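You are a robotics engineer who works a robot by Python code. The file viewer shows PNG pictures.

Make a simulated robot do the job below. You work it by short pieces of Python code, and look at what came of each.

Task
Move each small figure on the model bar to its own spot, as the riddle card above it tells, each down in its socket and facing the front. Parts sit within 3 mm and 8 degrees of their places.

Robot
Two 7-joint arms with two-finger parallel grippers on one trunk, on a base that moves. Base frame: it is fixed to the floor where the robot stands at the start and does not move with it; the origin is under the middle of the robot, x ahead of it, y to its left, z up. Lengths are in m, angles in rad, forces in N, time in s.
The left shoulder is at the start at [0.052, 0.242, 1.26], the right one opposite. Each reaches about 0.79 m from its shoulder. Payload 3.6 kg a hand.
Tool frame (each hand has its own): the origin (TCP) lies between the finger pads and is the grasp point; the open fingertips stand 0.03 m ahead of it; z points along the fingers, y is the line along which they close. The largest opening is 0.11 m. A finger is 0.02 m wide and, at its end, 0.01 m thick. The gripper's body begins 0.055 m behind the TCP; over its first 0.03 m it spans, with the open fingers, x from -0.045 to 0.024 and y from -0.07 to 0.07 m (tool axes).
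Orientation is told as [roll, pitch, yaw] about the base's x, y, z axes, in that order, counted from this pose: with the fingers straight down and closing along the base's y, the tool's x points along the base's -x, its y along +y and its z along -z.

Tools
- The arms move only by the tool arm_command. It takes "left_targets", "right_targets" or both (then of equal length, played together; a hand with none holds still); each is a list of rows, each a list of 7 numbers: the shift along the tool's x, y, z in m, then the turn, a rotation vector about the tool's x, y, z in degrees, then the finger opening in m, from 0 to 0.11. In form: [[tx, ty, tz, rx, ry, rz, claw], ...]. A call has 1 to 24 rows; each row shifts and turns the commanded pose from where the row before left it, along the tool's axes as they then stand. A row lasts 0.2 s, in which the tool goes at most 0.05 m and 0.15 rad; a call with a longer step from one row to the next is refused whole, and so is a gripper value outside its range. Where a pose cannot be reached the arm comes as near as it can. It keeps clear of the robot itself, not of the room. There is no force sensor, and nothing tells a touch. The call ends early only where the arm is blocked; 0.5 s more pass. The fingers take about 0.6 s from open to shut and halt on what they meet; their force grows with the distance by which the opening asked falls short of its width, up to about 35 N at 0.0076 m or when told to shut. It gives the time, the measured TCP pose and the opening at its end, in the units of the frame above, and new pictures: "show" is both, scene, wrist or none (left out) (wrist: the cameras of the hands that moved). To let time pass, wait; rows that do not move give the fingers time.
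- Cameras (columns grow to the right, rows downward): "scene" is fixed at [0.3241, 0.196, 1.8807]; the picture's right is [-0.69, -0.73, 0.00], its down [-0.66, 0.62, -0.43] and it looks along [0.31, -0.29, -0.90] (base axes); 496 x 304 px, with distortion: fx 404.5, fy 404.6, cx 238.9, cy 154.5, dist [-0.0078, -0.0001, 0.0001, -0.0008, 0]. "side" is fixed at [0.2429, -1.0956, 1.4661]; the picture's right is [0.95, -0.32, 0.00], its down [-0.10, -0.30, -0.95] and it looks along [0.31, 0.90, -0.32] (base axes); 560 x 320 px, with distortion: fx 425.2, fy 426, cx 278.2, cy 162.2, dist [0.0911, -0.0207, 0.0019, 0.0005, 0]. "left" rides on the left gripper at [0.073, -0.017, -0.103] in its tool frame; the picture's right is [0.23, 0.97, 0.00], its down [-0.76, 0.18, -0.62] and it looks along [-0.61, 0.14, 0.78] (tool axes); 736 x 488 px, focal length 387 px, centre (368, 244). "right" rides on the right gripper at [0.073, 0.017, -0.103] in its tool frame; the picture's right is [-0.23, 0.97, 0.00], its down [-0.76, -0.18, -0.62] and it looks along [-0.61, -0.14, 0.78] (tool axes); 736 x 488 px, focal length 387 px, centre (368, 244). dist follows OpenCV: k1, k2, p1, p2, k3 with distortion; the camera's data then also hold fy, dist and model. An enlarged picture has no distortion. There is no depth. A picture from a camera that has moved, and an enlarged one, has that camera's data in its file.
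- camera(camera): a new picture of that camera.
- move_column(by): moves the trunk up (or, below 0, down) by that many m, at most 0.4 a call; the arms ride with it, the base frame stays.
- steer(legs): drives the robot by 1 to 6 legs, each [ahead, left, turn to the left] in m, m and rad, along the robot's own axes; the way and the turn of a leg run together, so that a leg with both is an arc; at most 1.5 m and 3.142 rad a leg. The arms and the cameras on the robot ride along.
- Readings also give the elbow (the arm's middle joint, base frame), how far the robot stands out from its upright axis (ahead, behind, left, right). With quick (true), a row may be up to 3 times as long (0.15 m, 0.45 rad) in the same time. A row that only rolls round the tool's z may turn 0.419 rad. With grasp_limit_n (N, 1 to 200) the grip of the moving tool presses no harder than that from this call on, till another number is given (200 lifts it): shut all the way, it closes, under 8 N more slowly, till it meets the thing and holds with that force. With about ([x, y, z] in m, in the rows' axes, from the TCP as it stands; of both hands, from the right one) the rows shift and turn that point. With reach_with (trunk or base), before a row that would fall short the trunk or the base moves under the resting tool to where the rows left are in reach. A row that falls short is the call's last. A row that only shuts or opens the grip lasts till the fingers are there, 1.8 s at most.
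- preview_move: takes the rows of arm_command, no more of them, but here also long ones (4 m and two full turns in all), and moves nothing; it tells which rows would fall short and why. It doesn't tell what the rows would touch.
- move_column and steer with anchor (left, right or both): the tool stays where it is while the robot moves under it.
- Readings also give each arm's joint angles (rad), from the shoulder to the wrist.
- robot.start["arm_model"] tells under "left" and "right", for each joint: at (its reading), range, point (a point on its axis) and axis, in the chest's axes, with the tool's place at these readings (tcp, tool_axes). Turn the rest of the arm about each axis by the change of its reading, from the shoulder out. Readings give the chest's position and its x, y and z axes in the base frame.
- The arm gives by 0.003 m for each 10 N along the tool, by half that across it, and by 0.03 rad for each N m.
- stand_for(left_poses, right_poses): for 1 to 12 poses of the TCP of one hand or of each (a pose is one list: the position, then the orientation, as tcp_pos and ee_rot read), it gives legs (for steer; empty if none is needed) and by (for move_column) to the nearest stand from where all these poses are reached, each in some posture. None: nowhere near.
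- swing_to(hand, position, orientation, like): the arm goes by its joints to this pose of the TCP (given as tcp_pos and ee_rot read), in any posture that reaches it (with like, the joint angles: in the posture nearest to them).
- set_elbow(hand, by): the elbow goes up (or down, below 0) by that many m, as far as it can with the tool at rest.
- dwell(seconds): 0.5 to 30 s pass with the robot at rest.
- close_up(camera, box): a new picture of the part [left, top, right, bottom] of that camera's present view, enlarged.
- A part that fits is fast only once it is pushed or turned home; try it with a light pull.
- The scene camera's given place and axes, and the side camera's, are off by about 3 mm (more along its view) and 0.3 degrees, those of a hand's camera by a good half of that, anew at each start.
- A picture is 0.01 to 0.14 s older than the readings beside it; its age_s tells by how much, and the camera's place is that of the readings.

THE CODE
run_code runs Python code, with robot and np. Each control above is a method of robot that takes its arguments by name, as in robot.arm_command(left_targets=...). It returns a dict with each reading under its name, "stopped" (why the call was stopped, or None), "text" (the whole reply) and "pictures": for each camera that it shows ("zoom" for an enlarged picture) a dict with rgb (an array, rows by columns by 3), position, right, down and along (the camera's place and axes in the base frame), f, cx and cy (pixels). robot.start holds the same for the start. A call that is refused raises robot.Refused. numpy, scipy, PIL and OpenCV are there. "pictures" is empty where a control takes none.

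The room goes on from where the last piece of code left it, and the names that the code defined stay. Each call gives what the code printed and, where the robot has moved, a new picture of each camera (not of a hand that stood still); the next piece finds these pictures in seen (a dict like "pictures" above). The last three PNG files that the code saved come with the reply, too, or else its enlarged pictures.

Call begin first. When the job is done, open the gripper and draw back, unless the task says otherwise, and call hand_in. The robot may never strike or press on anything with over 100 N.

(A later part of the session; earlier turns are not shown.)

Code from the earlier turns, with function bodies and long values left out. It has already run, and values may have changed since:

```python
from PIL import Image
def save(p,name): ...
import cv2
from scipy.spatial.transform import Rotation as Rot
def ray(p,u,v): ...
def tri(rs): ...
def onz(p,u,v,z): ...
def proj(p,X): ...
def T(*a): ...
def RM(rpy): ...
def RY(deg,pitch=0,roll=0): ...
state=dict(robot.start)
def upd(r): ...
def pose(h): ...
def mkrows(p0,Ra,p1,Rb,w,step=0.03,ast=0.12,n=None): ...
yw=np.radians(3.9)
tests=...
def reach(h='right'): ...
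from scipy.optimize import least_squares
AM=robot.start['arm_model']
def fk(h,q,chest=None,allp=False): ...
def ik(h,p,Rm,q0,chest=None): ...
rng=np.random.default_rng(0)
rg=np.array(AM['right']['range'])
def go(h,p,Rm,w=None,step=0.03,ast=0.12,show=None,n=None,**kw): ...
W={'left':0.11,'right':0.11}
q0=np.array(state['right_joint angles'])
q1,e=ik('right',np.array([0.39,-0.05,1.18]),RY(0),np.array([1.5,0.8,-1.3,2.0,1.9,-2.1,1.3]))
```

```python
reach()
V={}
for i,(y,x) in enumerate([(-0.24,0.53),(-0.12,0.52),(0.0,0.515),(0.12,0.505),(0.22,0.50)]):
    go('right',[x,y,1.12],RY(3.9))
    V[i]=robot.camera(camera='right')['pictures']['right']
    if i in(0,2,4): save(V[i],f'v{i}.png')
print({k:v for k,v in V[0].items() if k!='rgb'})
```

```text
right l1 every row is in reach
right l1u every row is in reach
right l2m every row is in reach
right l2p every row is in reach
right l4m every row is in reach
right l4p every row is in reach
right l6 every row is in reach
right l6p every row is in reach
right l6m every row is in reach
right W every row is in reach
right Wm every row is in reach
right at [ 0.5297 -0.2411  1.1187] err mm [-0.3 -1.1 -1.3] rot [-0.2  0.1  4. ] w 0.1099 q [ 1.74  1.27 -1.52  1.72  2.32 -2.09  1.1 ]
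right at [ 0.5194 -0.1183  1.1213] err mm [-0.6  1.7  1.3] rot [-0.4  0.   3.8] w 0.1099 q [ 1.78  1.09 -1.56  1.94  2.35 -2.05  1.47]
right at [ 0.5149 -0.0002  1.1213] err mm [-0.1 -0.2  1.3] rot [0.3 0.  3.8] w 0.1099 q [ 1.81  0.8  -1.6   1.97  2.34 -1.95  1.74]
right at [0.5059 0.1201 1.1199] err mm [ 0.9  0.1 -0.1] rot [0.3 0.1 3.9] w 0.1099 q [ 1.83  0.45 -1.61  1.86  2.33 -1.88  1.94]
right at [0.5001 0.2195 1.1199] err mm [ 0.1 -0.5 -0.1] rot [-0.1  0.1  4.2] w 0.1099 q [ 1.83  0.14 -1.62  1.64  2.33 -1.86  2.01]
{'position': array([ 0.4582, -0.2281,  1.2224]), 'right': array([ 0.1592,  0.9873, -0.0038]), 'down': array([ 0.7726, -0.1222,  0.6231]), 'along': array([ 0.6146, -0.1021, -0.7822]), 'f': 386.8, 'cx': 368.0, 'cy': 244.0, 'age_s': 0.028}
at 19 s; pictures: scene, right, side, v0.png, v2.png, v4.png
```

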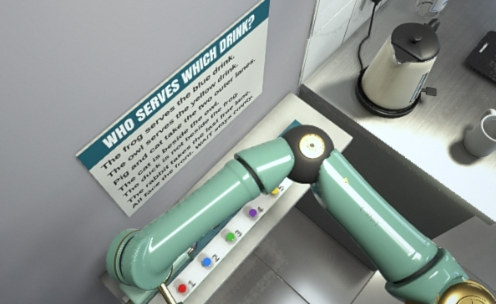

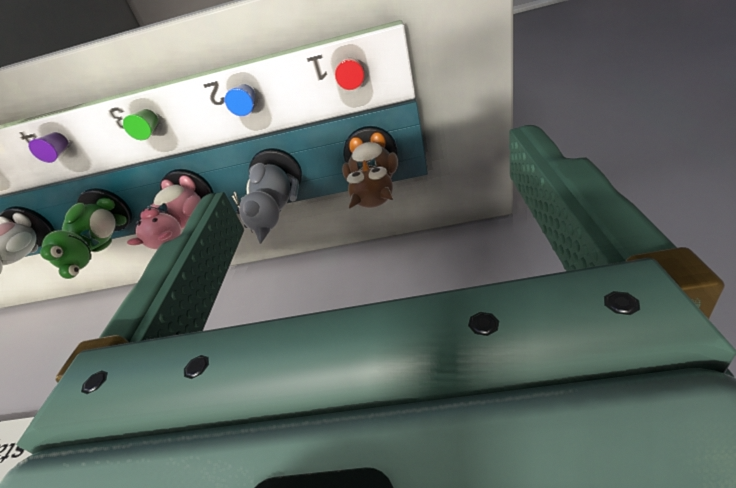

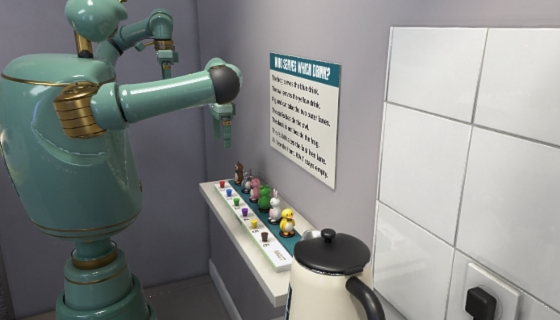

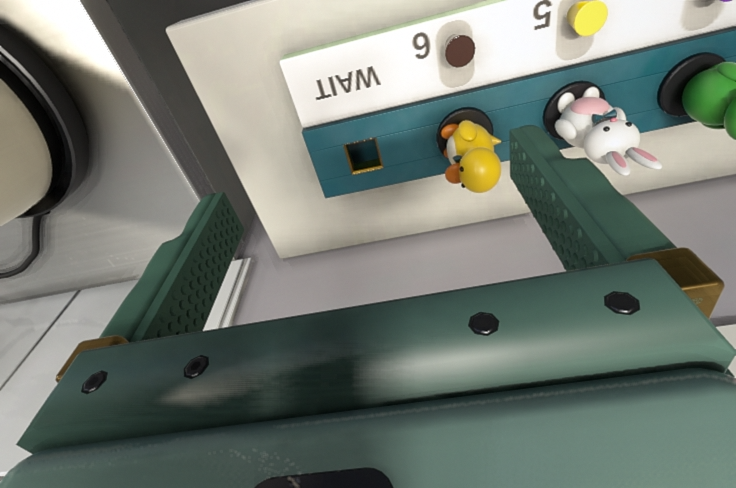

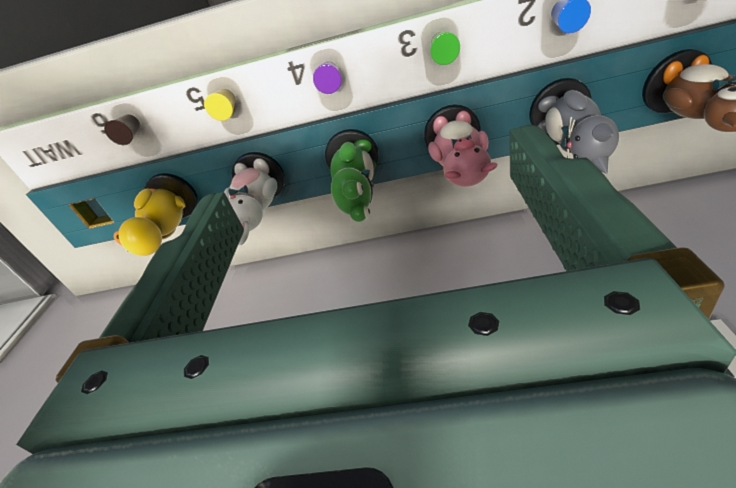

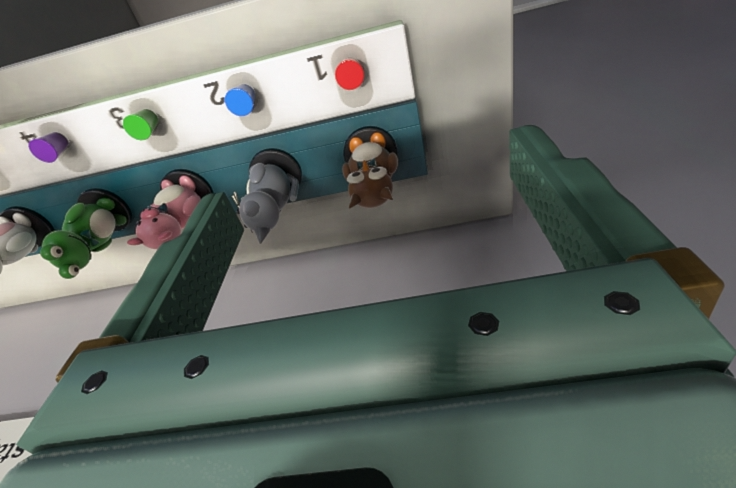

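```python
VP={}
def shot(k):
    r=upd(robot.camera(camera='right')) ; V[k]=r['pictures']['right']; VP[k]=pose('right'); return V[k]
for k,(p,yaw) in {5:([0.51,0.16,1.13],-86),6:([0.52,0.0,1.13],-86),7:([0.53,-0.15,1.13],-86),8:([0.52,-0.16,1.12],-40),9:([0.52,-0.2,1.12],45),10:([0.53,-0.25,1.13],94),11:([0.52,-0.08,1.13],94),12:([0.51,0.08,1.13],94),13:([0.47,0.08,1.10],4),14:([0.48,-0.16,1.10],4)}.items():
    go('right',p,RY(yaw),ast=0.14); shot(k)
for k in (6,10,14): save(V[k],f'v{k}.png')
```

```text
right at [0.5087 0.1605 1.1288] err mm [-1.3  0.5 -1.2] rot [  0.6  -0.2 -86.3] w 0.1099 q [ 2.38  0.13 -2.24  1.77  2.61 -1.2   3.02]
right at [0.5207 0.0003 1.1309] err mm [0.7 0.3 0.9] rot [ -0.6   0.1 -85.7] w 0.1099 q [ 2.45  0.56 -2.4   1.93  2.5  -1.3   2.8 ]
right at [ 0.5299 -0.1508  1.1294] err mm [-0.1 -0.8 -0.6] rot [ -0.1   0.  -86.2] w 0.1099 q [ 2.34  1.04 -2.26  1.87  2.37 -1.68  2.7 ]
right at [ 0.5187 -0.1593  1.1205] err mm [-1.3  0.7  0.5] rot [  0.1  -0.2 -39.7] w 0.1099 q [ 2.22  1.13 -2.12  1.91  2.33 -1.77  1.94]
right at [ 0.5205 -0.2013  1.1209] err mm [ 0.5 -1.3  0.9] rot [ 0.2 -0.2 44.9] w 0.1099 q [ 2.02  1.24 -1.86  1.84  2.34 -1.95  0.43]
right at [ 0.53   -0.2501  1.1301] err mm [ 0.  -0.1  0.1] rot [ 0.1 -0.1 93.8] w 0.1099 q [ 1.93  1.27 -1.73  1.7   2.35 -2.04 -0.53]
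right at [ 0.5185 -0.0793  1.128 ] err mm [-1.5  0.7 -2. ] rot [-0.1  0.6 94. ] w 0.1099 q [ 1.96  0.99 -1.77  1.96  2.34 -1.9  -0.08]
right at [0.5106 0.0804 1.1313] err mm [0.6 0.4 1.3] rot [-0.1  0.  94. ] w 0.1099 q [ 1.96  0.55 -1.75  1.91  2.35 -1.77  0.22]
right at [0.4692 0.0794 1.0997] err mm [-0.8 -0.6 -0.3] rot [-0.1 -0.1  3.8] w 0.1099 q [ 2.19  0.5  -2.09  2.08  2.27 -1.36  1.71]
right at [ 0.481  -0.1585  1.0997] err mm [ 1.   1.5 -0.3] rot [0.1 0.1 4.3] w 0.1099 q [ 2.22  1.24 -2.14  2.06  2.25 -1.75  1.23]
at 40 s; pictures: scene, right, side, v6.png, v10.png, v14.png
```

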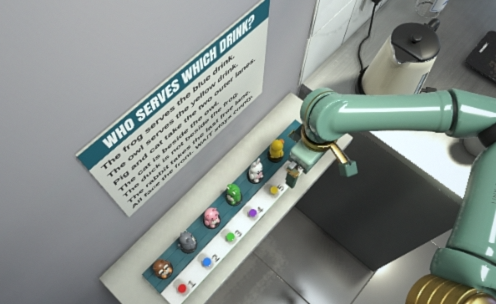

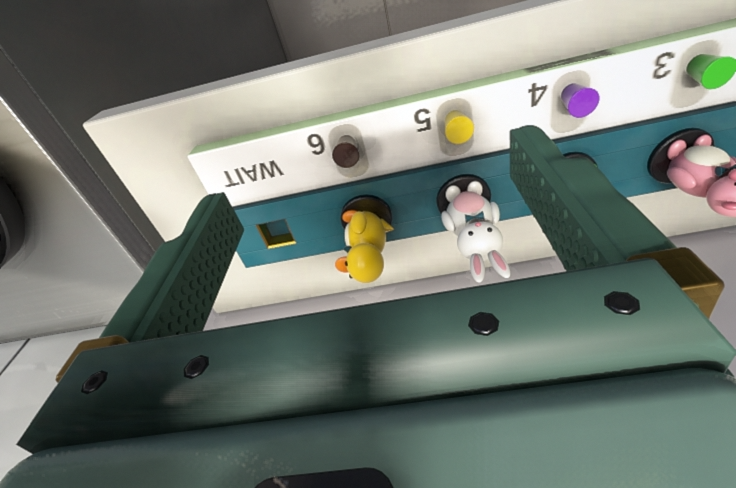

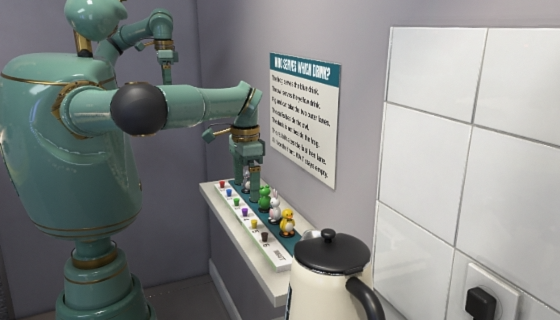

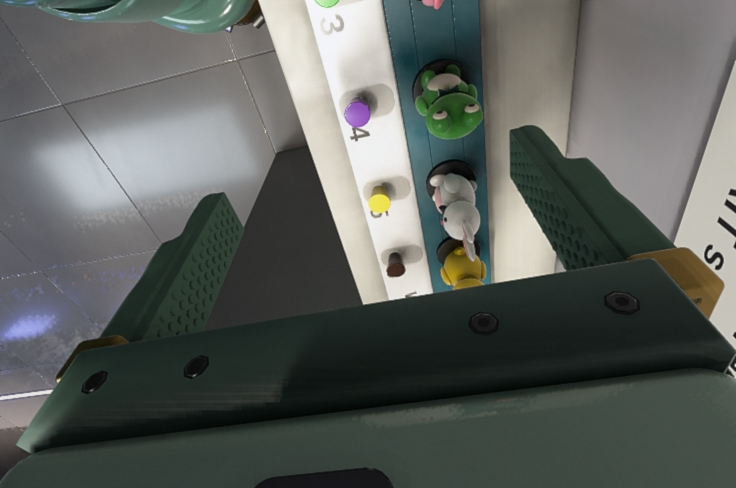

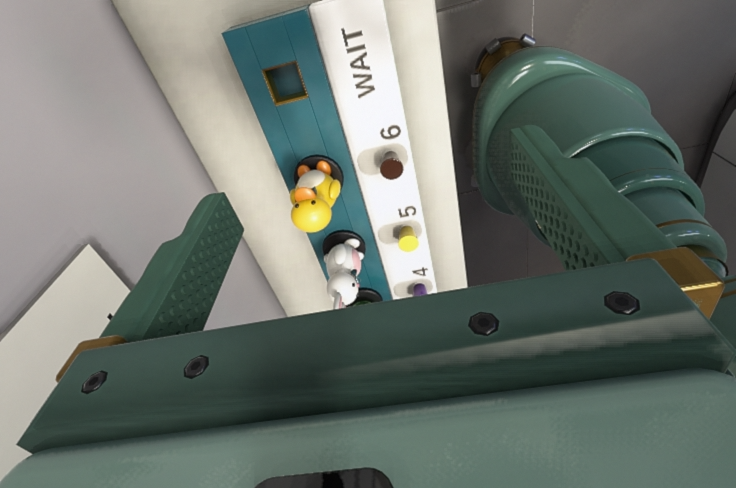

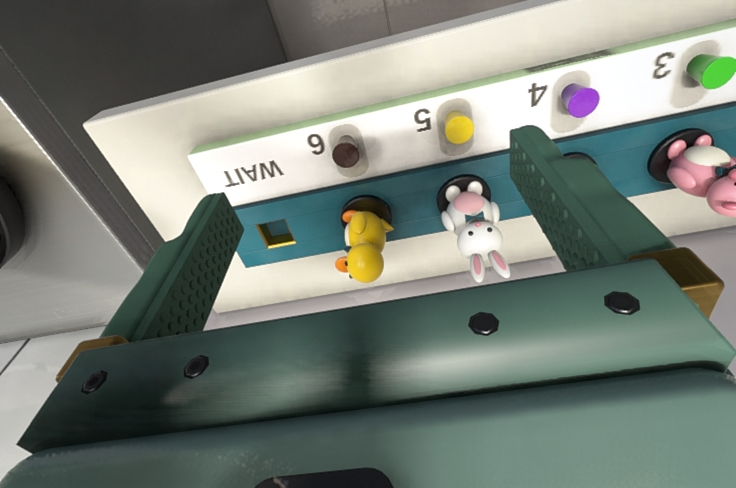

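```python
C0={1:[0.4931,0.212,0.952],2:[0.4982,0.1341,0.9523],3:[0.5035,0.0562,0.9529],4:[0.5084,-0.0241,0.9534],5:[0.5143,-0.1016,0.9537],6:[0.5198,-0.1794,0.9539]}
obs=[];tiles=[]
for k,p in V.items():
    im=np.asarray(p['rgb']).astype(np.uint8)
    for c,X in C0.items():
        u,v=proj(p,X)
        if not(20<u<716 and 18<v<300): continue
        pad=cv2.copyMakeBorder(im,40,40,40,40,cv2.BORDER_REPLICATE)
        ui,vi=int(round(u)),int(round(v))
        t=cv2.resize(pad[vi+40-28:vi+40+28,ui+40-28:ui+40+28],None,fx=4,fy=4,interpolation=cv2.INTER_CUBIC)
        g=cv2.GaussianBlur(t,(0,0),2).astype(float)
        col=np.median(g[104:120,104:120].reshape(-1,3),0)
        m=(np.linalg.norm(g-col,axis=2)<(22 if c==6 else 32)).astype(np.uint8)
        m=cv2.morphologyEx(m,cv2.MORPH_OPEN,cv2.getStructuringElement(cv2.MORPH_ELLIPSE,(25,25)))
        n,lab=cv2.connectedComponents(m)
        if lab[112,112]==0: continue
        m=(lab==lab[112,112]).astype(np.uint8)
        cn=max(cv2.findContours(m,cv2.RETR_EXTERNAL,cv2.CHAIN_APPROX_NONE)[0],key=len)
        el=cv2.fitEllipse(cn)
        t=t.copy();cv2.ellipse(t,el,(0,255,255),1)
        cv2.putText(t,f'{len(obs)}:{k}/{c}',(2,24),0,0.9,(255,0,0),2)
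        tiles.append(cv2.resize(t,(140,140),interpolation=cv2.INTER_AREA))
        obs.append((k,c,ui-28+(el[0][0]+.5)/4-.5,vi-28+(el[0][1]+.5)/4-.5,el[1]))
while len(tiles)%10: tiles.append(np.zeros_like(tiles[0]))
Image.fromarray(np.vstack([np.hstack(tiles[i:i+10]) for i in range(0,len(tiles),10)])).save('a.png')
```

```text
at 40 s; pictures: a.png
```

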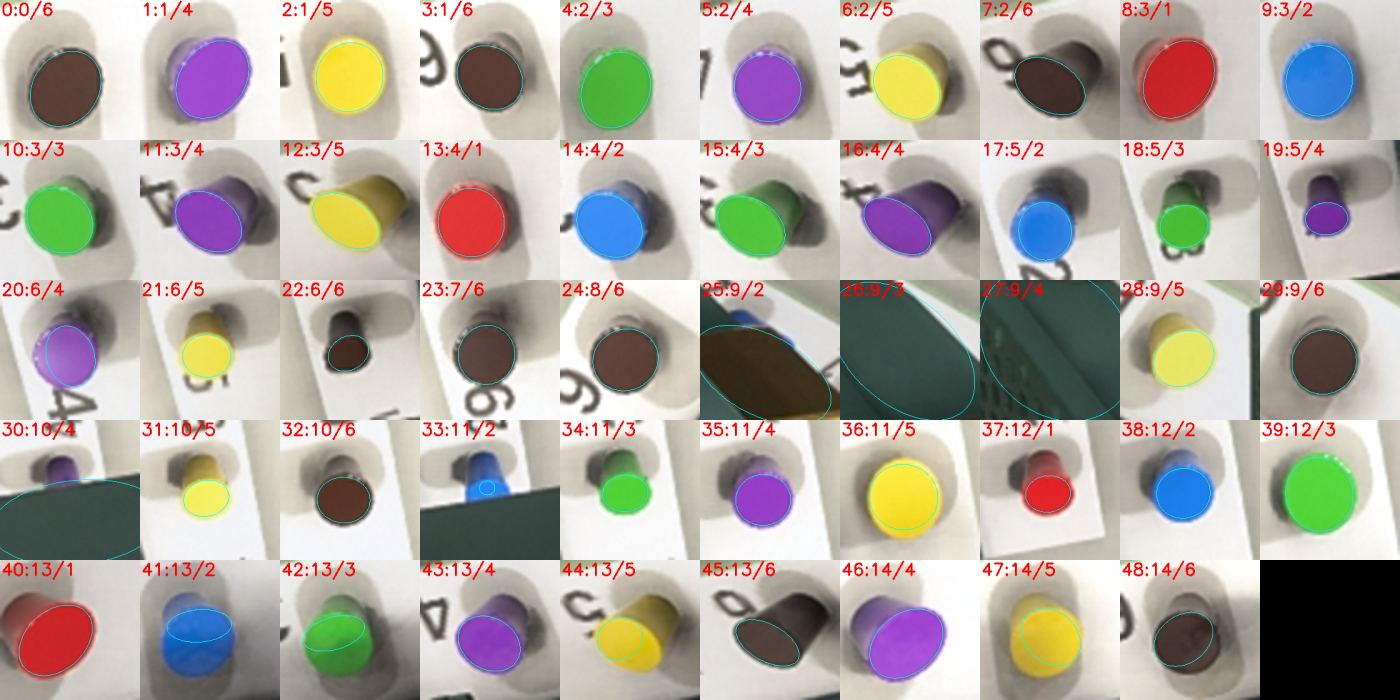

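```python
bad={20,25,26,27,30,33,41,42,44,47,48}
good=[o for i,o in enumerate(obs) if i not in bad]
def corr(p,c):
    M=np.array([p['right'],p['down'],p['along']],float).T
    U,_,Vt=np.linalg.svd(M);M=U@Vt
    M2=M@Rot.from_rotvec(c[3:6]).as_matrix()
    q=dict(p);q['position']=np.array(p['position'])+M@c[:3];q['right'],q['down'],q['along']=M2.T
    return q
def cupX(x,c): 
    return np.array([x[0]+(c-3.5)*x[4]*np.sin(x[3]),x[1]-(c-3.5)*x[4]*np.cos(x[3]),x[2]])
def f(x):
    r=[]
    for k,c,u,v,_ in good: r+=list(proj(corr(V[k],x[5:11]),cupX(x,c))-[u+x[11],v+x[11]])
    return np.r_[r,x[5:8]/0.002*0.5,x[8:11]/0.003*0.5,(x[11]-0.25)/0.3*0.5]
s=least_squares(f,np.r_[0.506,0.016,0.953,yw,0.078,np.zeros(7)],x_scale=np.r_[np.ones(11)*1e-3,1])
x=s.x;print(x, np.degrees(x[3]), 'rms',np.sqrt(np.mean(s.fun[:-7]**2)))
print('sd',np.sqrt(np.diag(np.linalg.inv(s.jac.T@s.jac)))*np.sqrt(np.mean(s.fun**2))*1000)
for o,rr in zip(good,s.fun[:-7].reshape(-1,2)): print(o[0],o[1],np.round(rr,1),end=' | ')
CAL=x[5:11].copy();CUP=x[:5].copy()
```

```text
[ 0.5065  0.0153  0.9572  0.073   0.0778 -0.0003 -0.0016 -0.0025 -0.0031  0.0049  0.0039  0.5002] 4.179924352054547 rms 1.0157955514076509
sd [  0.1756   0.1704   3.9258   0.8918   0.0738   0.8224   2.5185   3.0893   3.5807   2.3229   1.4425 550.797 ]
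0 6 [ 0.7 -2.3] | 1 4 [-1.9  2. ] | 1 5 [-0.9  1.7] | 1 6 [-0.7  1.7] | 2 3 [ 0.6 -2.5] | 2 4 [ 0.2 -2. ] | 2 5 [-0.6 -1.5] | 2 6 [-1.6 -1. ] | 3 1 [-1.4  0.4] | 3 2 [-1.3  0.6] | 3 3 [-1.4  0.7] | 3 4 [-0.8  1.1] | 3 5 [-0.9  1.1] | 4 1 [ 0.7 -0.9] | 4 2 [ 1.5 -0.8] | 4 3 [ 1.4 -0.6] | 4 4 [ 2.4 -0.4] | 5 2 [ 0.2 -0.5] | 5 3 [ 0.9 -0.9] | 5 4 [ 1.3 -1. ] | 6 5 [0.1 0.6] | 6 6 [-0.2  0.9] | 7 6 [0.4 0.2] | 8 6 [ 0.9 -0.3] | 9 5 [0.1 0.5] | 9 6 [0.4 0.6] | 10 5 [-0.2  0.1] | 10 6 [-0.1  0.2] | 11 3 [-0.4  0.3] | 11 4 [-0.5  0.7] | 11 5 [-0.1  2.2] | 12 1 [ 0.3 -0.3] | 12 2 [ 0.5 -0.4] | 12 3 [ 1.2 -0.9] | 13 1 [0.1 0.2] | 13 4 [-0.3  0.2] | 13 6 [-0.8  0. ] | 14 4 [0.8 0.3] |
at 40 s; pictures: none, as the robot has not moved
```

```python
keys=sorted(V)
def f2(x):
    r=[]
    for k,c,u,v,_ in good:
        i=keys.index(k)
        r+=list((proj(corr(corr(V[k],x[5:11]),x[11+6*i:17+6*i]),cupX(x,c))-[u+.5,v+.5])/0.3)
    e=x[11:].reshape(-1,6)
    return np.r_[r,x[5:8]/0.0018,x[8:11]/0.003,(e[:,:3]/0.0006).ravel(),(e[:,3:]/0.003).ravel()]
s=least_squares(f2,np.r_[CUP,CAL,np.zeros(6*len(keys))],x_scale=1e-3)
x=s.x;print(x[:11],np.degrees(x[3]),'px rms',0.3*np.sqrt(np.mean(s.fun[:2*len(good)]**2)))
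print('sd',(np.sqrt(np.diag(np.linalg.inv(s.jac.T@s.jac)))*1000)[:11])
CAL=x[5:11].copy();CUP=x[:5].copy()
VC={k:corr(corr(V[k],CAL),x[11+6*i:17+6*i]) for i,k in enumerate(keys)}
def crop(p,X,half=30,sc=6):
    u,v=proj(p,X);ui,vi=int(u),int(v)
    pad=cv2.copyMakeBorder(np.asarray(p['rgb']).astype(np.uint8),200,200,200,200,cv2.BORDER_CONSTANT)
    return cv2.resize(pad[vi+200-half:vi+200+half,ui+200-half:ui+200+half],None,fx=sc,fy=sc,interpolation=cv2.INTER_CUBIC),(ui-half,vi-half)
ts=[]
for k in (0,10,14,9,2,1):
    t,o=crop(VC[k],[0.584,-0.251,0.94]);ts.append(t);print(k,o)
Image.fromarray(np.vstack([np.hstack(ts[:3]),np.hstack(ts[3:])])).save('a.png')
```

```text
[ 0.5066  0.0152  0.9555  0.0723  0.078   0.0004 -0.0016 -0.0014 -0.0004  0.0027  0.0024] 4.1404833129184535 px rms 0.14148053932256166
sd [0.3546 0.3331 1.8979 1.6462 0.1377 0.507  1.2109 1.456  2.0263 1.5721 1.6574]
0 (334, 120)
10 (261, 54)
14 (246, 198)
9 (233, 85)
2 (61, 177)
1 (194, 151)
at 40 s; pictures: a.png
```

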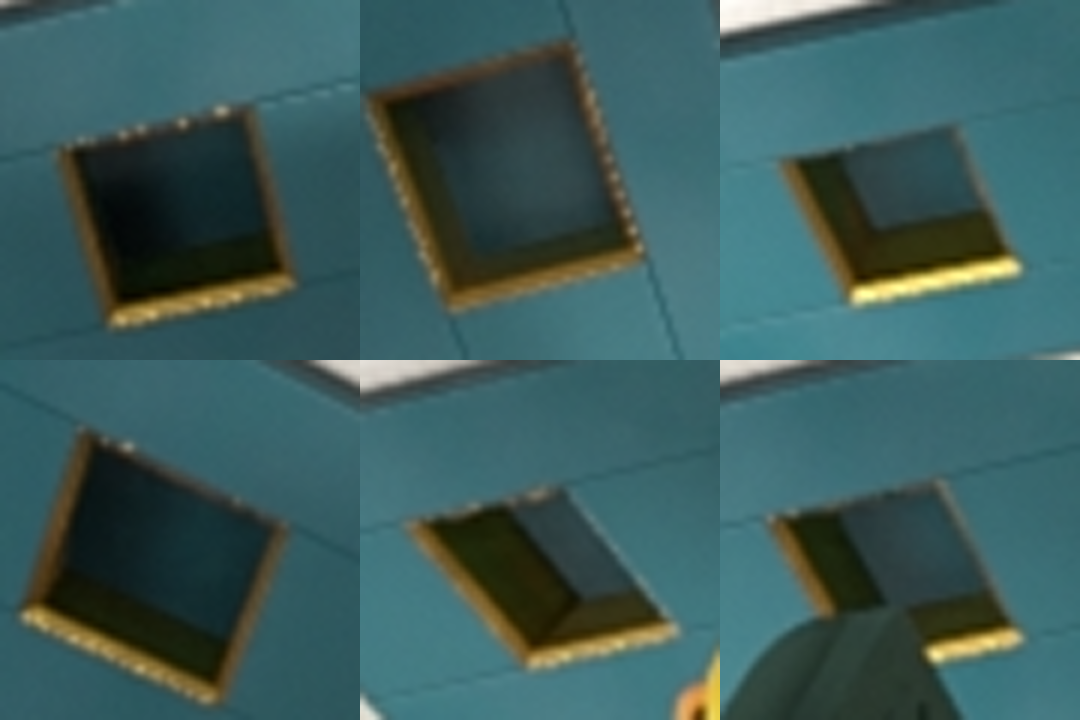

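```python
O={0:((334,120),(0,0)),10:((261,54),(360,0)),14:((246,198),(720,0)),9:((233,85),(0,360)),2:((61,177),(360,360)),1:((194,151),(720,360))}
def rr(k,u,v):
    (a,b),(c,d)=O[k]; return ray(VC[k],a+(u-c)/6,b+(v-d)/6)
cs={'FR':[(0,57,148),(10,573,39),(14,779,160),(9,83,428),(2,407,524),(1,767,518)],
'FL':[(0,252,105),(10,645,260),(14,959,124),(9,290,527),(2,564,488),(1,944,480)],
'BL':[(0,297,286),(10,449,313),(14,1023,272),(9,219,705),(2,681,633),(1,1025,642)],
'BR':[(0,109,329),(10,364,96),(14,853,306),(9,20,615),(2,529,669)],
'floorBR':[(14,877,231),(2,582,598)]}
SC={}
for n,l in cs.items():
    SC[n],e=tri([rr(*a) for a in l]);print(n,SC[n],e)
cen=np.mean([SC[n] for n in('FR','FL','BL','BR')],0);print(cen)
TH=CUP[3]; ex=np.array([np.cos(TH),np.sin(TH),0]); ey=np.array([-np.sin(TH),np.cos(TH),0]); ez=np.array([0,0,1.])
c0=cupX(CUP,7); print('rel to cup7',(cen-c0)@ex,(cen-c0)@ey,(cen-c0)@ez)
for n in SC: print(n,(SC[n]-cen)@ex,(SC[n]-cen)@ey,(SC[n]-cen)@ez)
```

```text
FR [ 0.5761 -0.2663  0.942 ] [0.2, 0.4, 0.4, 0.2, 0.5, 0.4]
FL [ 0.5743 -0.2404  0.942 ] [0.2, 0.3, 0.6, 0.4, 0.3, 0.0]
BL [ 0.6002 -0.2384  0.9423] [0.2, 0.5, 0.6, 0.7, 0.3, 0.3]
BR [ 0.6024 -0.2644  0.942 ] [0.2, 0.6, 0.7, 0.7, 0.3]
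floorBR [ 0.6002 -0.2624  0.9279] [0.3, 0.3]
[ 0.5882 -0.2524  0.9421]
rel to cup7 0.06207517708734142 6.29023938266771e-05 -0.013462443952534042
FR -0.013118249709050315 -0.012971881050663466 -9.483058377113274e-05
FL -0.013010562299418549 0.012935417969299723 -0.00010383404555736053
BL 0.012904741918150915 0.013032480048739688 0.00024029365543143388
BR 0.01322407009031817 -0.012996016967375963 -4.162902610316266e-05
floorBR 0.011182103949257451 -0.010874655465626938 -0.014228672490593453
at 40 s; pictures: none, as the robot has not moved
```

```python
ZT=0.942
def SK(i): return np.array([0.5882,-0.2524,ZT])+(7-i)*0.078*ey
YB=np.degrees(TH)
go('right',[0.46,-0.05,1.17],RY(YB))
def vrect(p,X,a,half=0.04,z0=-0.01,z1=0.12,res=0.0002):
    us=np.arange(-half,half,res);zs=np.arange(z1,z0,-res)
    G=X[None,None]+us[None,:,None]*a+zs[:,None,None]*ez-np.array(p['position'])
    d=G@np.array(p['along']);mu=p['cx']+p['f']*(G@np.array(p['right']))/d-.5;mv=p['cy']+p['f']*(G@np.array(p['down']))/d-.5
    im=cv2.remap(np.asarray(p['rgb']).astype(np.uint8),mu.astype(np.float32),mv.astype(np.float32),cv2.INTER_CUBIC)
    for z in np.arange(0,z1,0.01):
        y=int((z1-z)/res);cv2.line(im,(0,y),(25,y),(255,0,0),1);cv2.putText(im,str(int(round(z*1000))),(27,y+4),0,0.4,(255,0,0),1)
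    for u in np.arange(-0.03,0.031,0.01):
        xx=int((u+half)/res);cv2.line(im,(xx,im.shape[0]-25),(xx,im.shape[0]),(255,0,0),1)
    return im
p1=robot.close_up(camera='side',box=[240,185,320,240])['pictures']['zoom']
p2=robot.close_up(camera='side',box=[210,155,290,210])['pictures']['zoom']
Image.fromarray(np.hstack([vrect(p1,SK(i),ex) for i in(6,5,4)])).save('a.png')
Image.fromarray(np.hstack([vrect(p2,SK(i),ex) for i in(3,2,1)])).save('b.png')
```

```text
right at [ 0.4604 -0.05    1.1692] err mm [ 0.4  0.  -0.8] rot [0.2 0.2 4.1] w 0.1099 q [ 2.35  0.96 -2.06  2.16  2.48 -1.74  1.55]
at 41 s; pictures: scene, right, side, a.png, b.png
```

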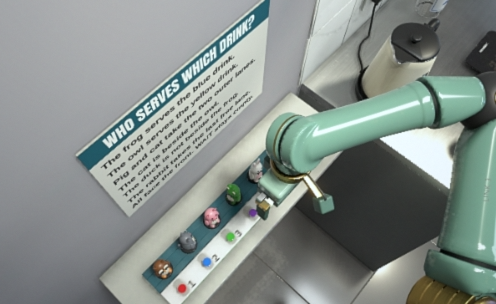

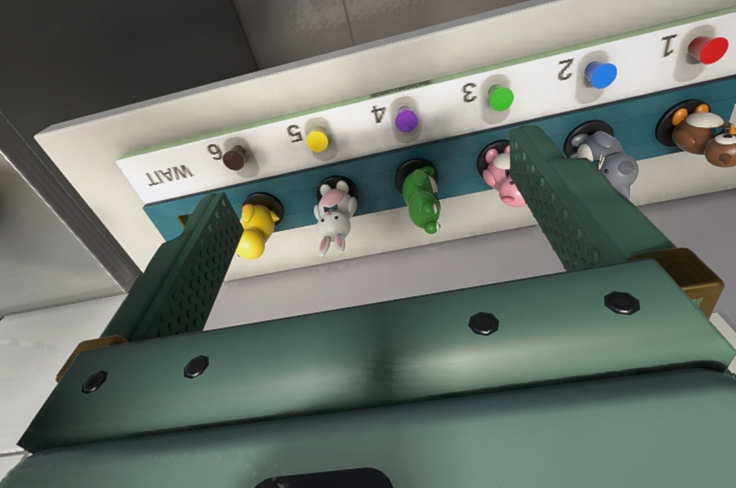

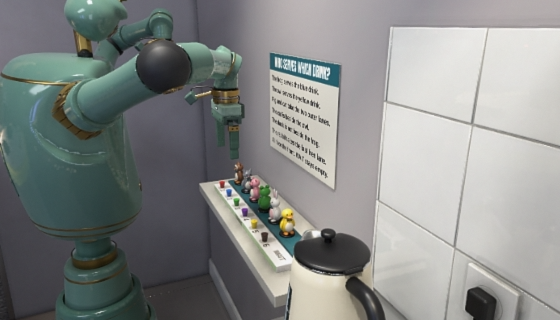

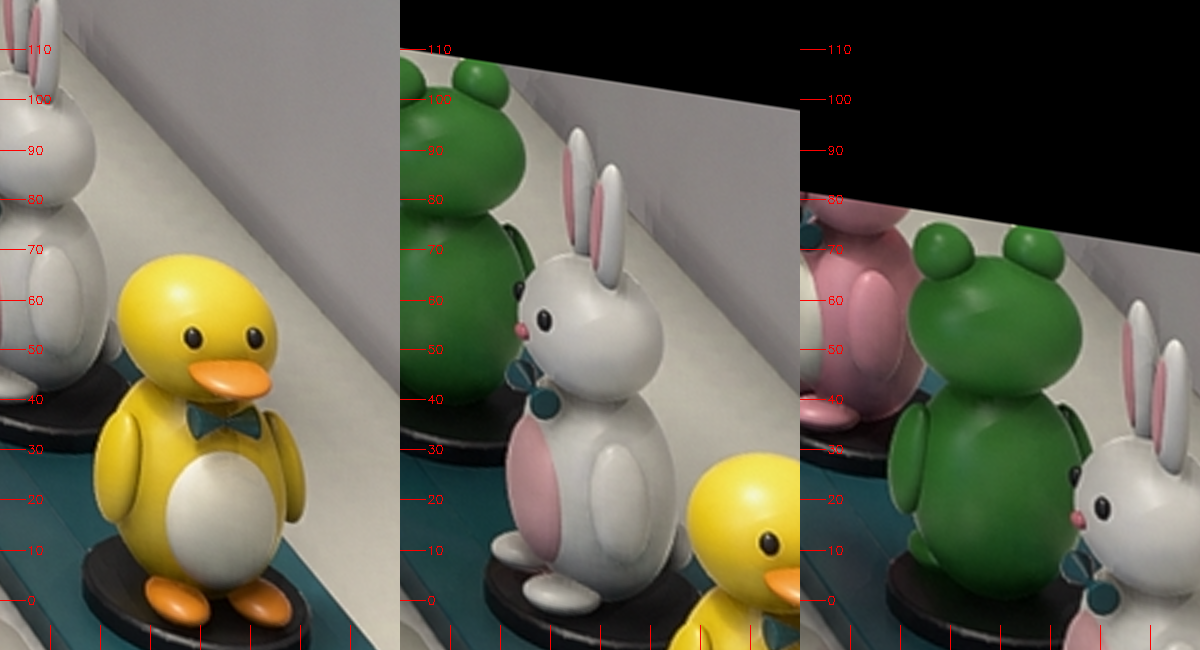

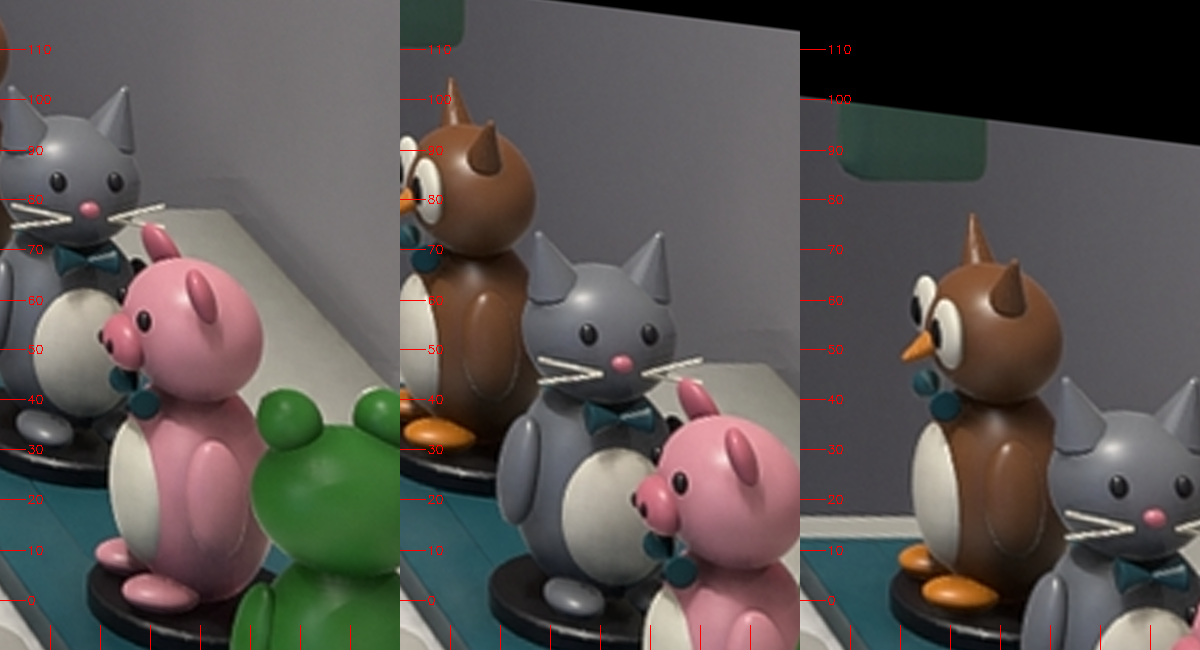

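```python
def cam(): 
    r=upd(robot.camera(camera='right')); return corr(r['pictures']['right'],CAL)
def circ(p,X,r,im,col,sc=1,n=72):
    pts=np.array([proj(p,X+r*(np.cos(a)*ex+np.sin(a)*ey)) for a in np.linspace(0,2*np.pi,n)])
    for a in pts: cv2.circle(im,tuple(np.round((a*sc-.5)*16).astype(int).tolist()),12,col,-1,cv2.LINE_AA,4)
def sq(p,X,h,im,col,sc=1):
    pts=np.array([proj(p,X+h*(a*ex+b*ey)) for a,b in((1,1),(1,-1),(-1,-1),(-1,1))])
    cv2.polylines(im,[np.round((pts*sc-.5)*16).astype(np.int32)],True,col,1,cv2.LINE_AA,4)
def over(p,name,sc=2,rows=340):
    im=cv2.resize(np.asarray(p['rgb']).astype(np.uint8),None,fx=sc,fy=sc,interpolation=cv2.INTER_CUBIC)
    for i in range(1,8):
        if (SK(i)-p['position'])@p['along']<0.05: continue
        circ(p,SK(i)+0.004*ez,0.022,im,(255,0,0),sc,36); sq(p,SK(i),0.013,im,(255,0,255),sc)
    Image.fromarray(im[:rows*sc]).save(name)
go('right',SK(3)+[0,0,0.16],RY(YB),w=0.062)
go('right',SK(3)+[0,0,0.125],RY(YB))
ref=cam(); over(ref,'a.png')
def shift(a,b):
    g=lambda p:cv2.cvtColor(np.asarray(p['rgb']).astype(np.uint8),cv2.COLOR_RGB2GRAY)[0:110,150:600].astype(np.float32)
    Wm=np.eye(2,3,dtype=np.float32); cv2.findTransformECC(g(a),g(b),Wm,cv2.MOTION_TRANSLATION); return Wm[:,2]
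for rows in ([[0,0,0,0,0,0,0.062]],[[0,0,0,0,0,0,0.062]],[[0,0.02,0,0,0,0,0.062],[0,-0.02,0,0,0,0,0.062]],[[0,0,-0.02,0,0,0,0.062],[0,0,0.02,0,0,0,0.062]],[[0,-0.02,0,0,0,0,0.062],[0,0.02,0,0,0,0,0.062]],[[0.02,0,0,0,0,0,0.062],[-0.02,0,0,0,0,0,0.062]]):
    r=upd(robot.arm_command(right_targets=rows)); p=cam()
    print(state['right_tcp_pos'],state['right_ee_rot'],'img shift',shift(ref,p),'pred',proj(p,SK(3))-proj(ref,SK(3)))
```

```text
right at [0.5666 0.0585 1.1006] err mm [ 0.9 -0.3 -1.4] rot [0.1 0.  4.1] w 0.0623 q [ 2.03  0.5  -1.99  1.7   2.33 -1.56  1.48]
right at [0.5663 0.0589 1.0687] err mm [0.6 0.1 1.7] rot [ 0.1 -0.1  4.1] w 0.0623 q [ 1.96  0.5  -2.01  1.71  2.24 -1.49  1.48]
[0.5661, 0.0587, 1.0689] [0.001, -0.001, 0.071] img shift [0.2426 0.1202] pred [0.1809 0.052 ]
[0.5661, 0.0588, 1.0691] [0.001, -0.001, 0.071] img shift [0.1077 0.0646] pred [ 0.0269 -0.0424]
[0.5649, 0.0592, 1.0681] [0.001, -0.001, 0.072] img shift [0.9704 0.1644] pred [0.6813 4.2111]
[0.5658, 0.0569, 1.0682] [0.001, -0.001, 0.071] img shift [ 1.4974 -2.2257] pred [-0.7881  1.8241]
[0.5667, 0.0576, 1.0685] [0.001, -0.001, 0.071] img shift [-0.1653 -1.8795] pred [0.3367 1.3257]
[0.566, 0.057, 1.0673] [0.001, 0.0, 0.071] img shift [ 1.7381 -3.1416] pred [ 1.0138 -0.4327]
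at 48 s; pictures: scene, right, side, a.png
```

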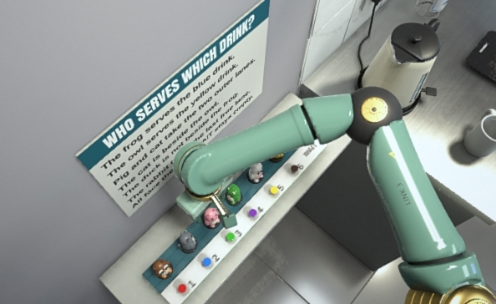

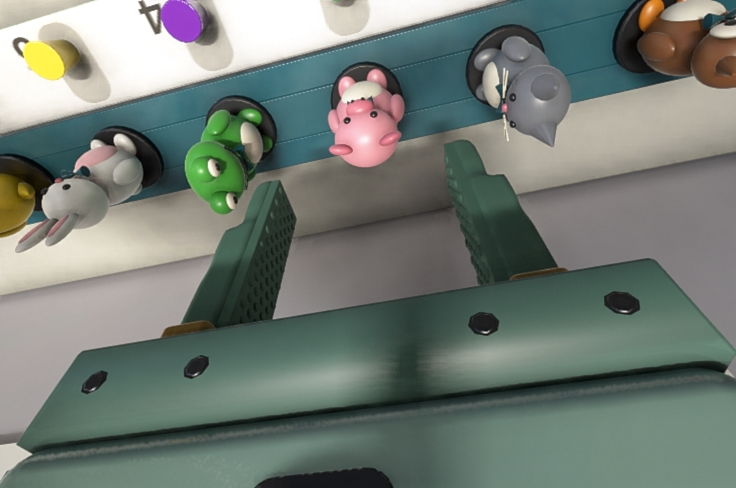

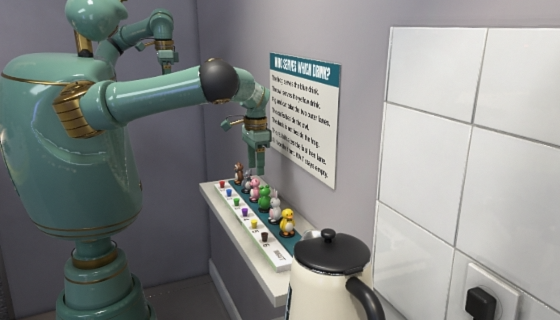

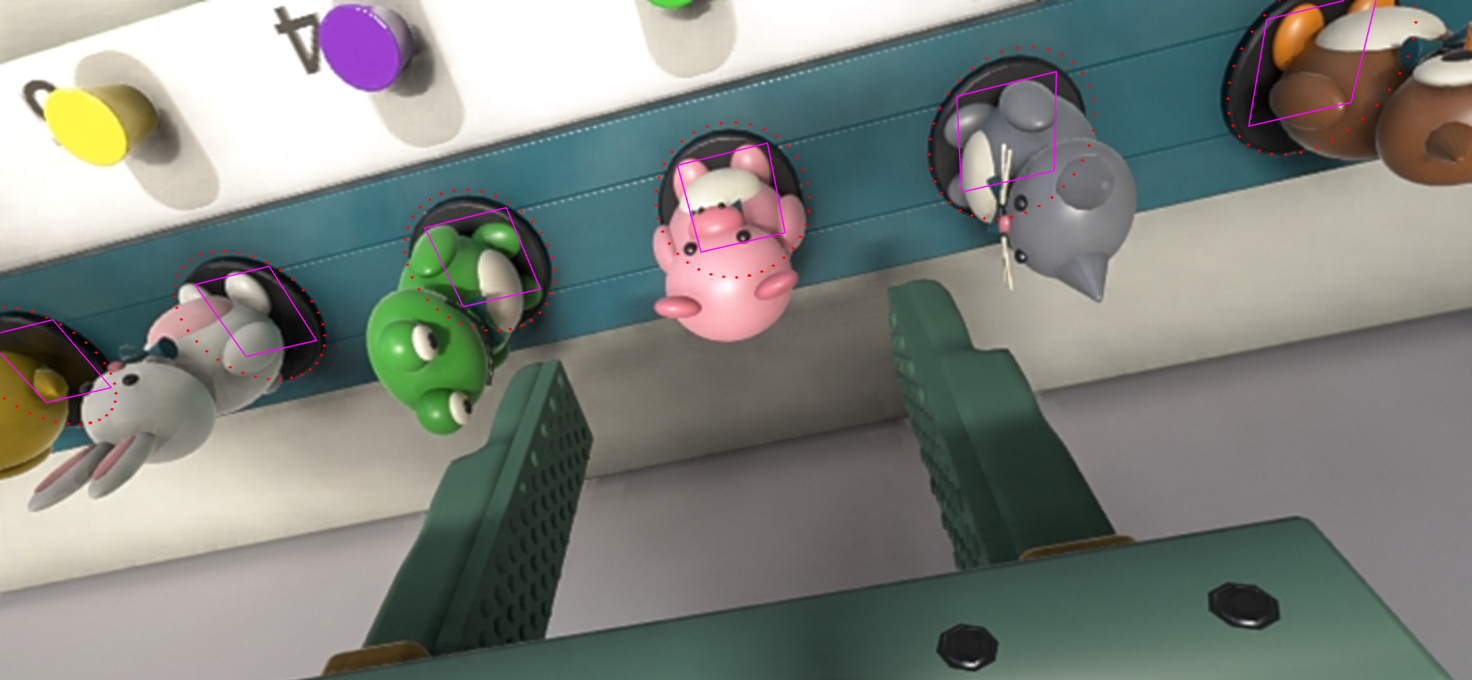

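```python
GZ=0.045
go('right',SK(3)+[0,0,0.085],RY(YB),step=0.02)
go('right',SK(3)+[0,0,GZ],RY(YB),step=0.012)
p=cam(); over(p,'a.png')
r=robot.close_up(camera='side',box=[205,125,315,245]); save(r['pictures']['zoom'],'b.png')
```

```text
right at [0.5642 0.0603 1.0289] err mm [-1.5  1.5  1.9] rot [ 0.1 -0.1  4.1] w 0.0623 q [ 1.87  0.48 -2.02  1.7   2.14 -1.43  1.48]
right at [0.5658 0.0584 0.9877] err mm [ 0.1 -0.4  0.7] rot [ 0.1 -0.1  4.1] w 0.0623 q [ 1.78  0.48 -2.03  1.66  2.04 -1.37  1.46]
at 50 s; pictures: scene, right, side, a.png, b.png
```

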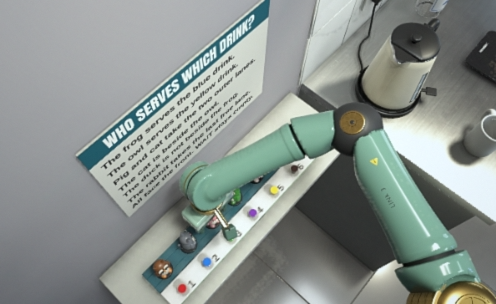

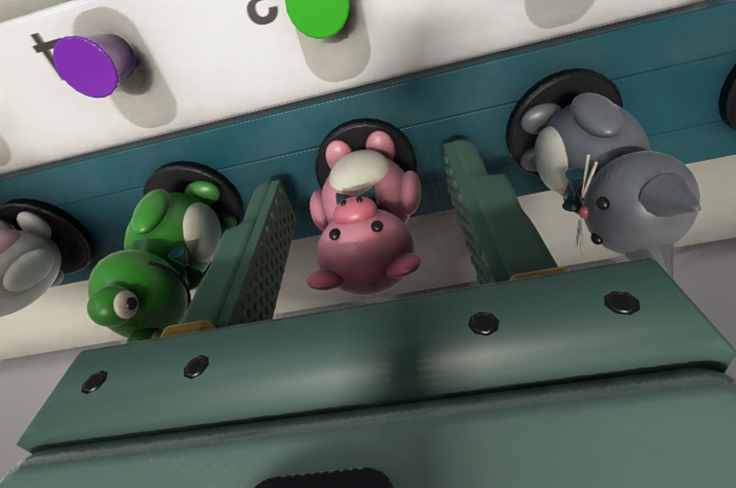

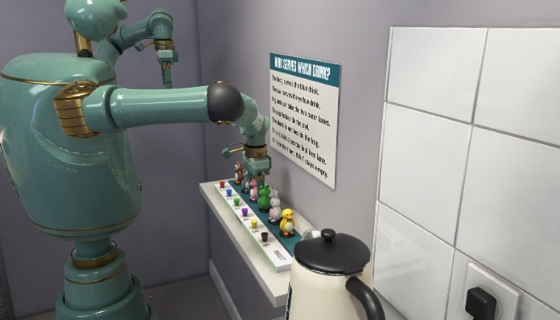

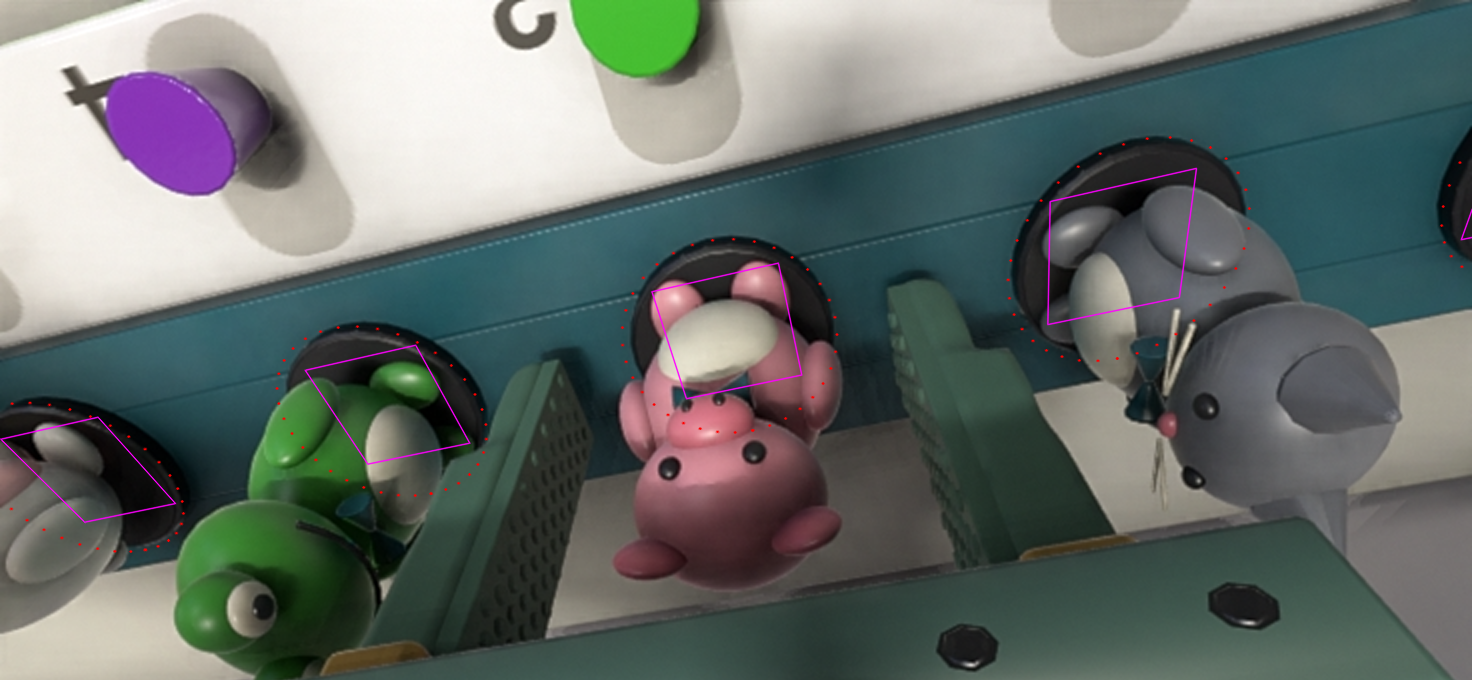

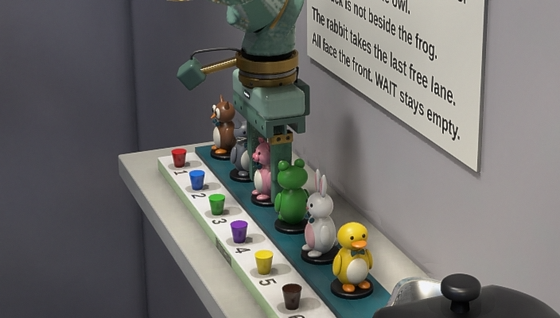

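```python
def grip(w,lim=None,n=1):
    kw={'grasp_limit_n':lim} if lim else {}
    W['right']=w
    r=upd(robot.arm_command(right_targets=[[0,0,0,0,0,0,w]]*n,**kw)); print('width',state['right_width'],r['stopped'],state['right_tcp_pos'])
def up(d,step=0.01):
    p0,Ra=pose('right'); n=int(np.ceil(abs(d)/step)); v=Ra.T@(ez*d/n)
    r=upd(robot.arm_command(right_targets=[[*map(float,v),0,0,0,W['right']]]*n))
    print('up',d,state['right_tcp_pos'],np.round(np.degrees(state['right_ee_rot']),2),'w',state['right_width'],r['stopped'])
    return r
grip(0.0,lim=18)
pg=cam(); over(pg,'a.png')
up(0.024,0.006)
pl=cam(); over(pl,'b.png')
r=robot.close_up(camera='side',box=[225,160,305,220]); save(r['pictures']['zoom'],'c.png')
```

```text
width 0.039 None [0.5662, 0.0588, 0.9878]
up 0.024 [0.566, 0.0577, 1.0109] [-0.29 -0.34  4.07] w 0.039 None
at 53 s; pictures: scene, right, side, a.png, b.png, c.png
```

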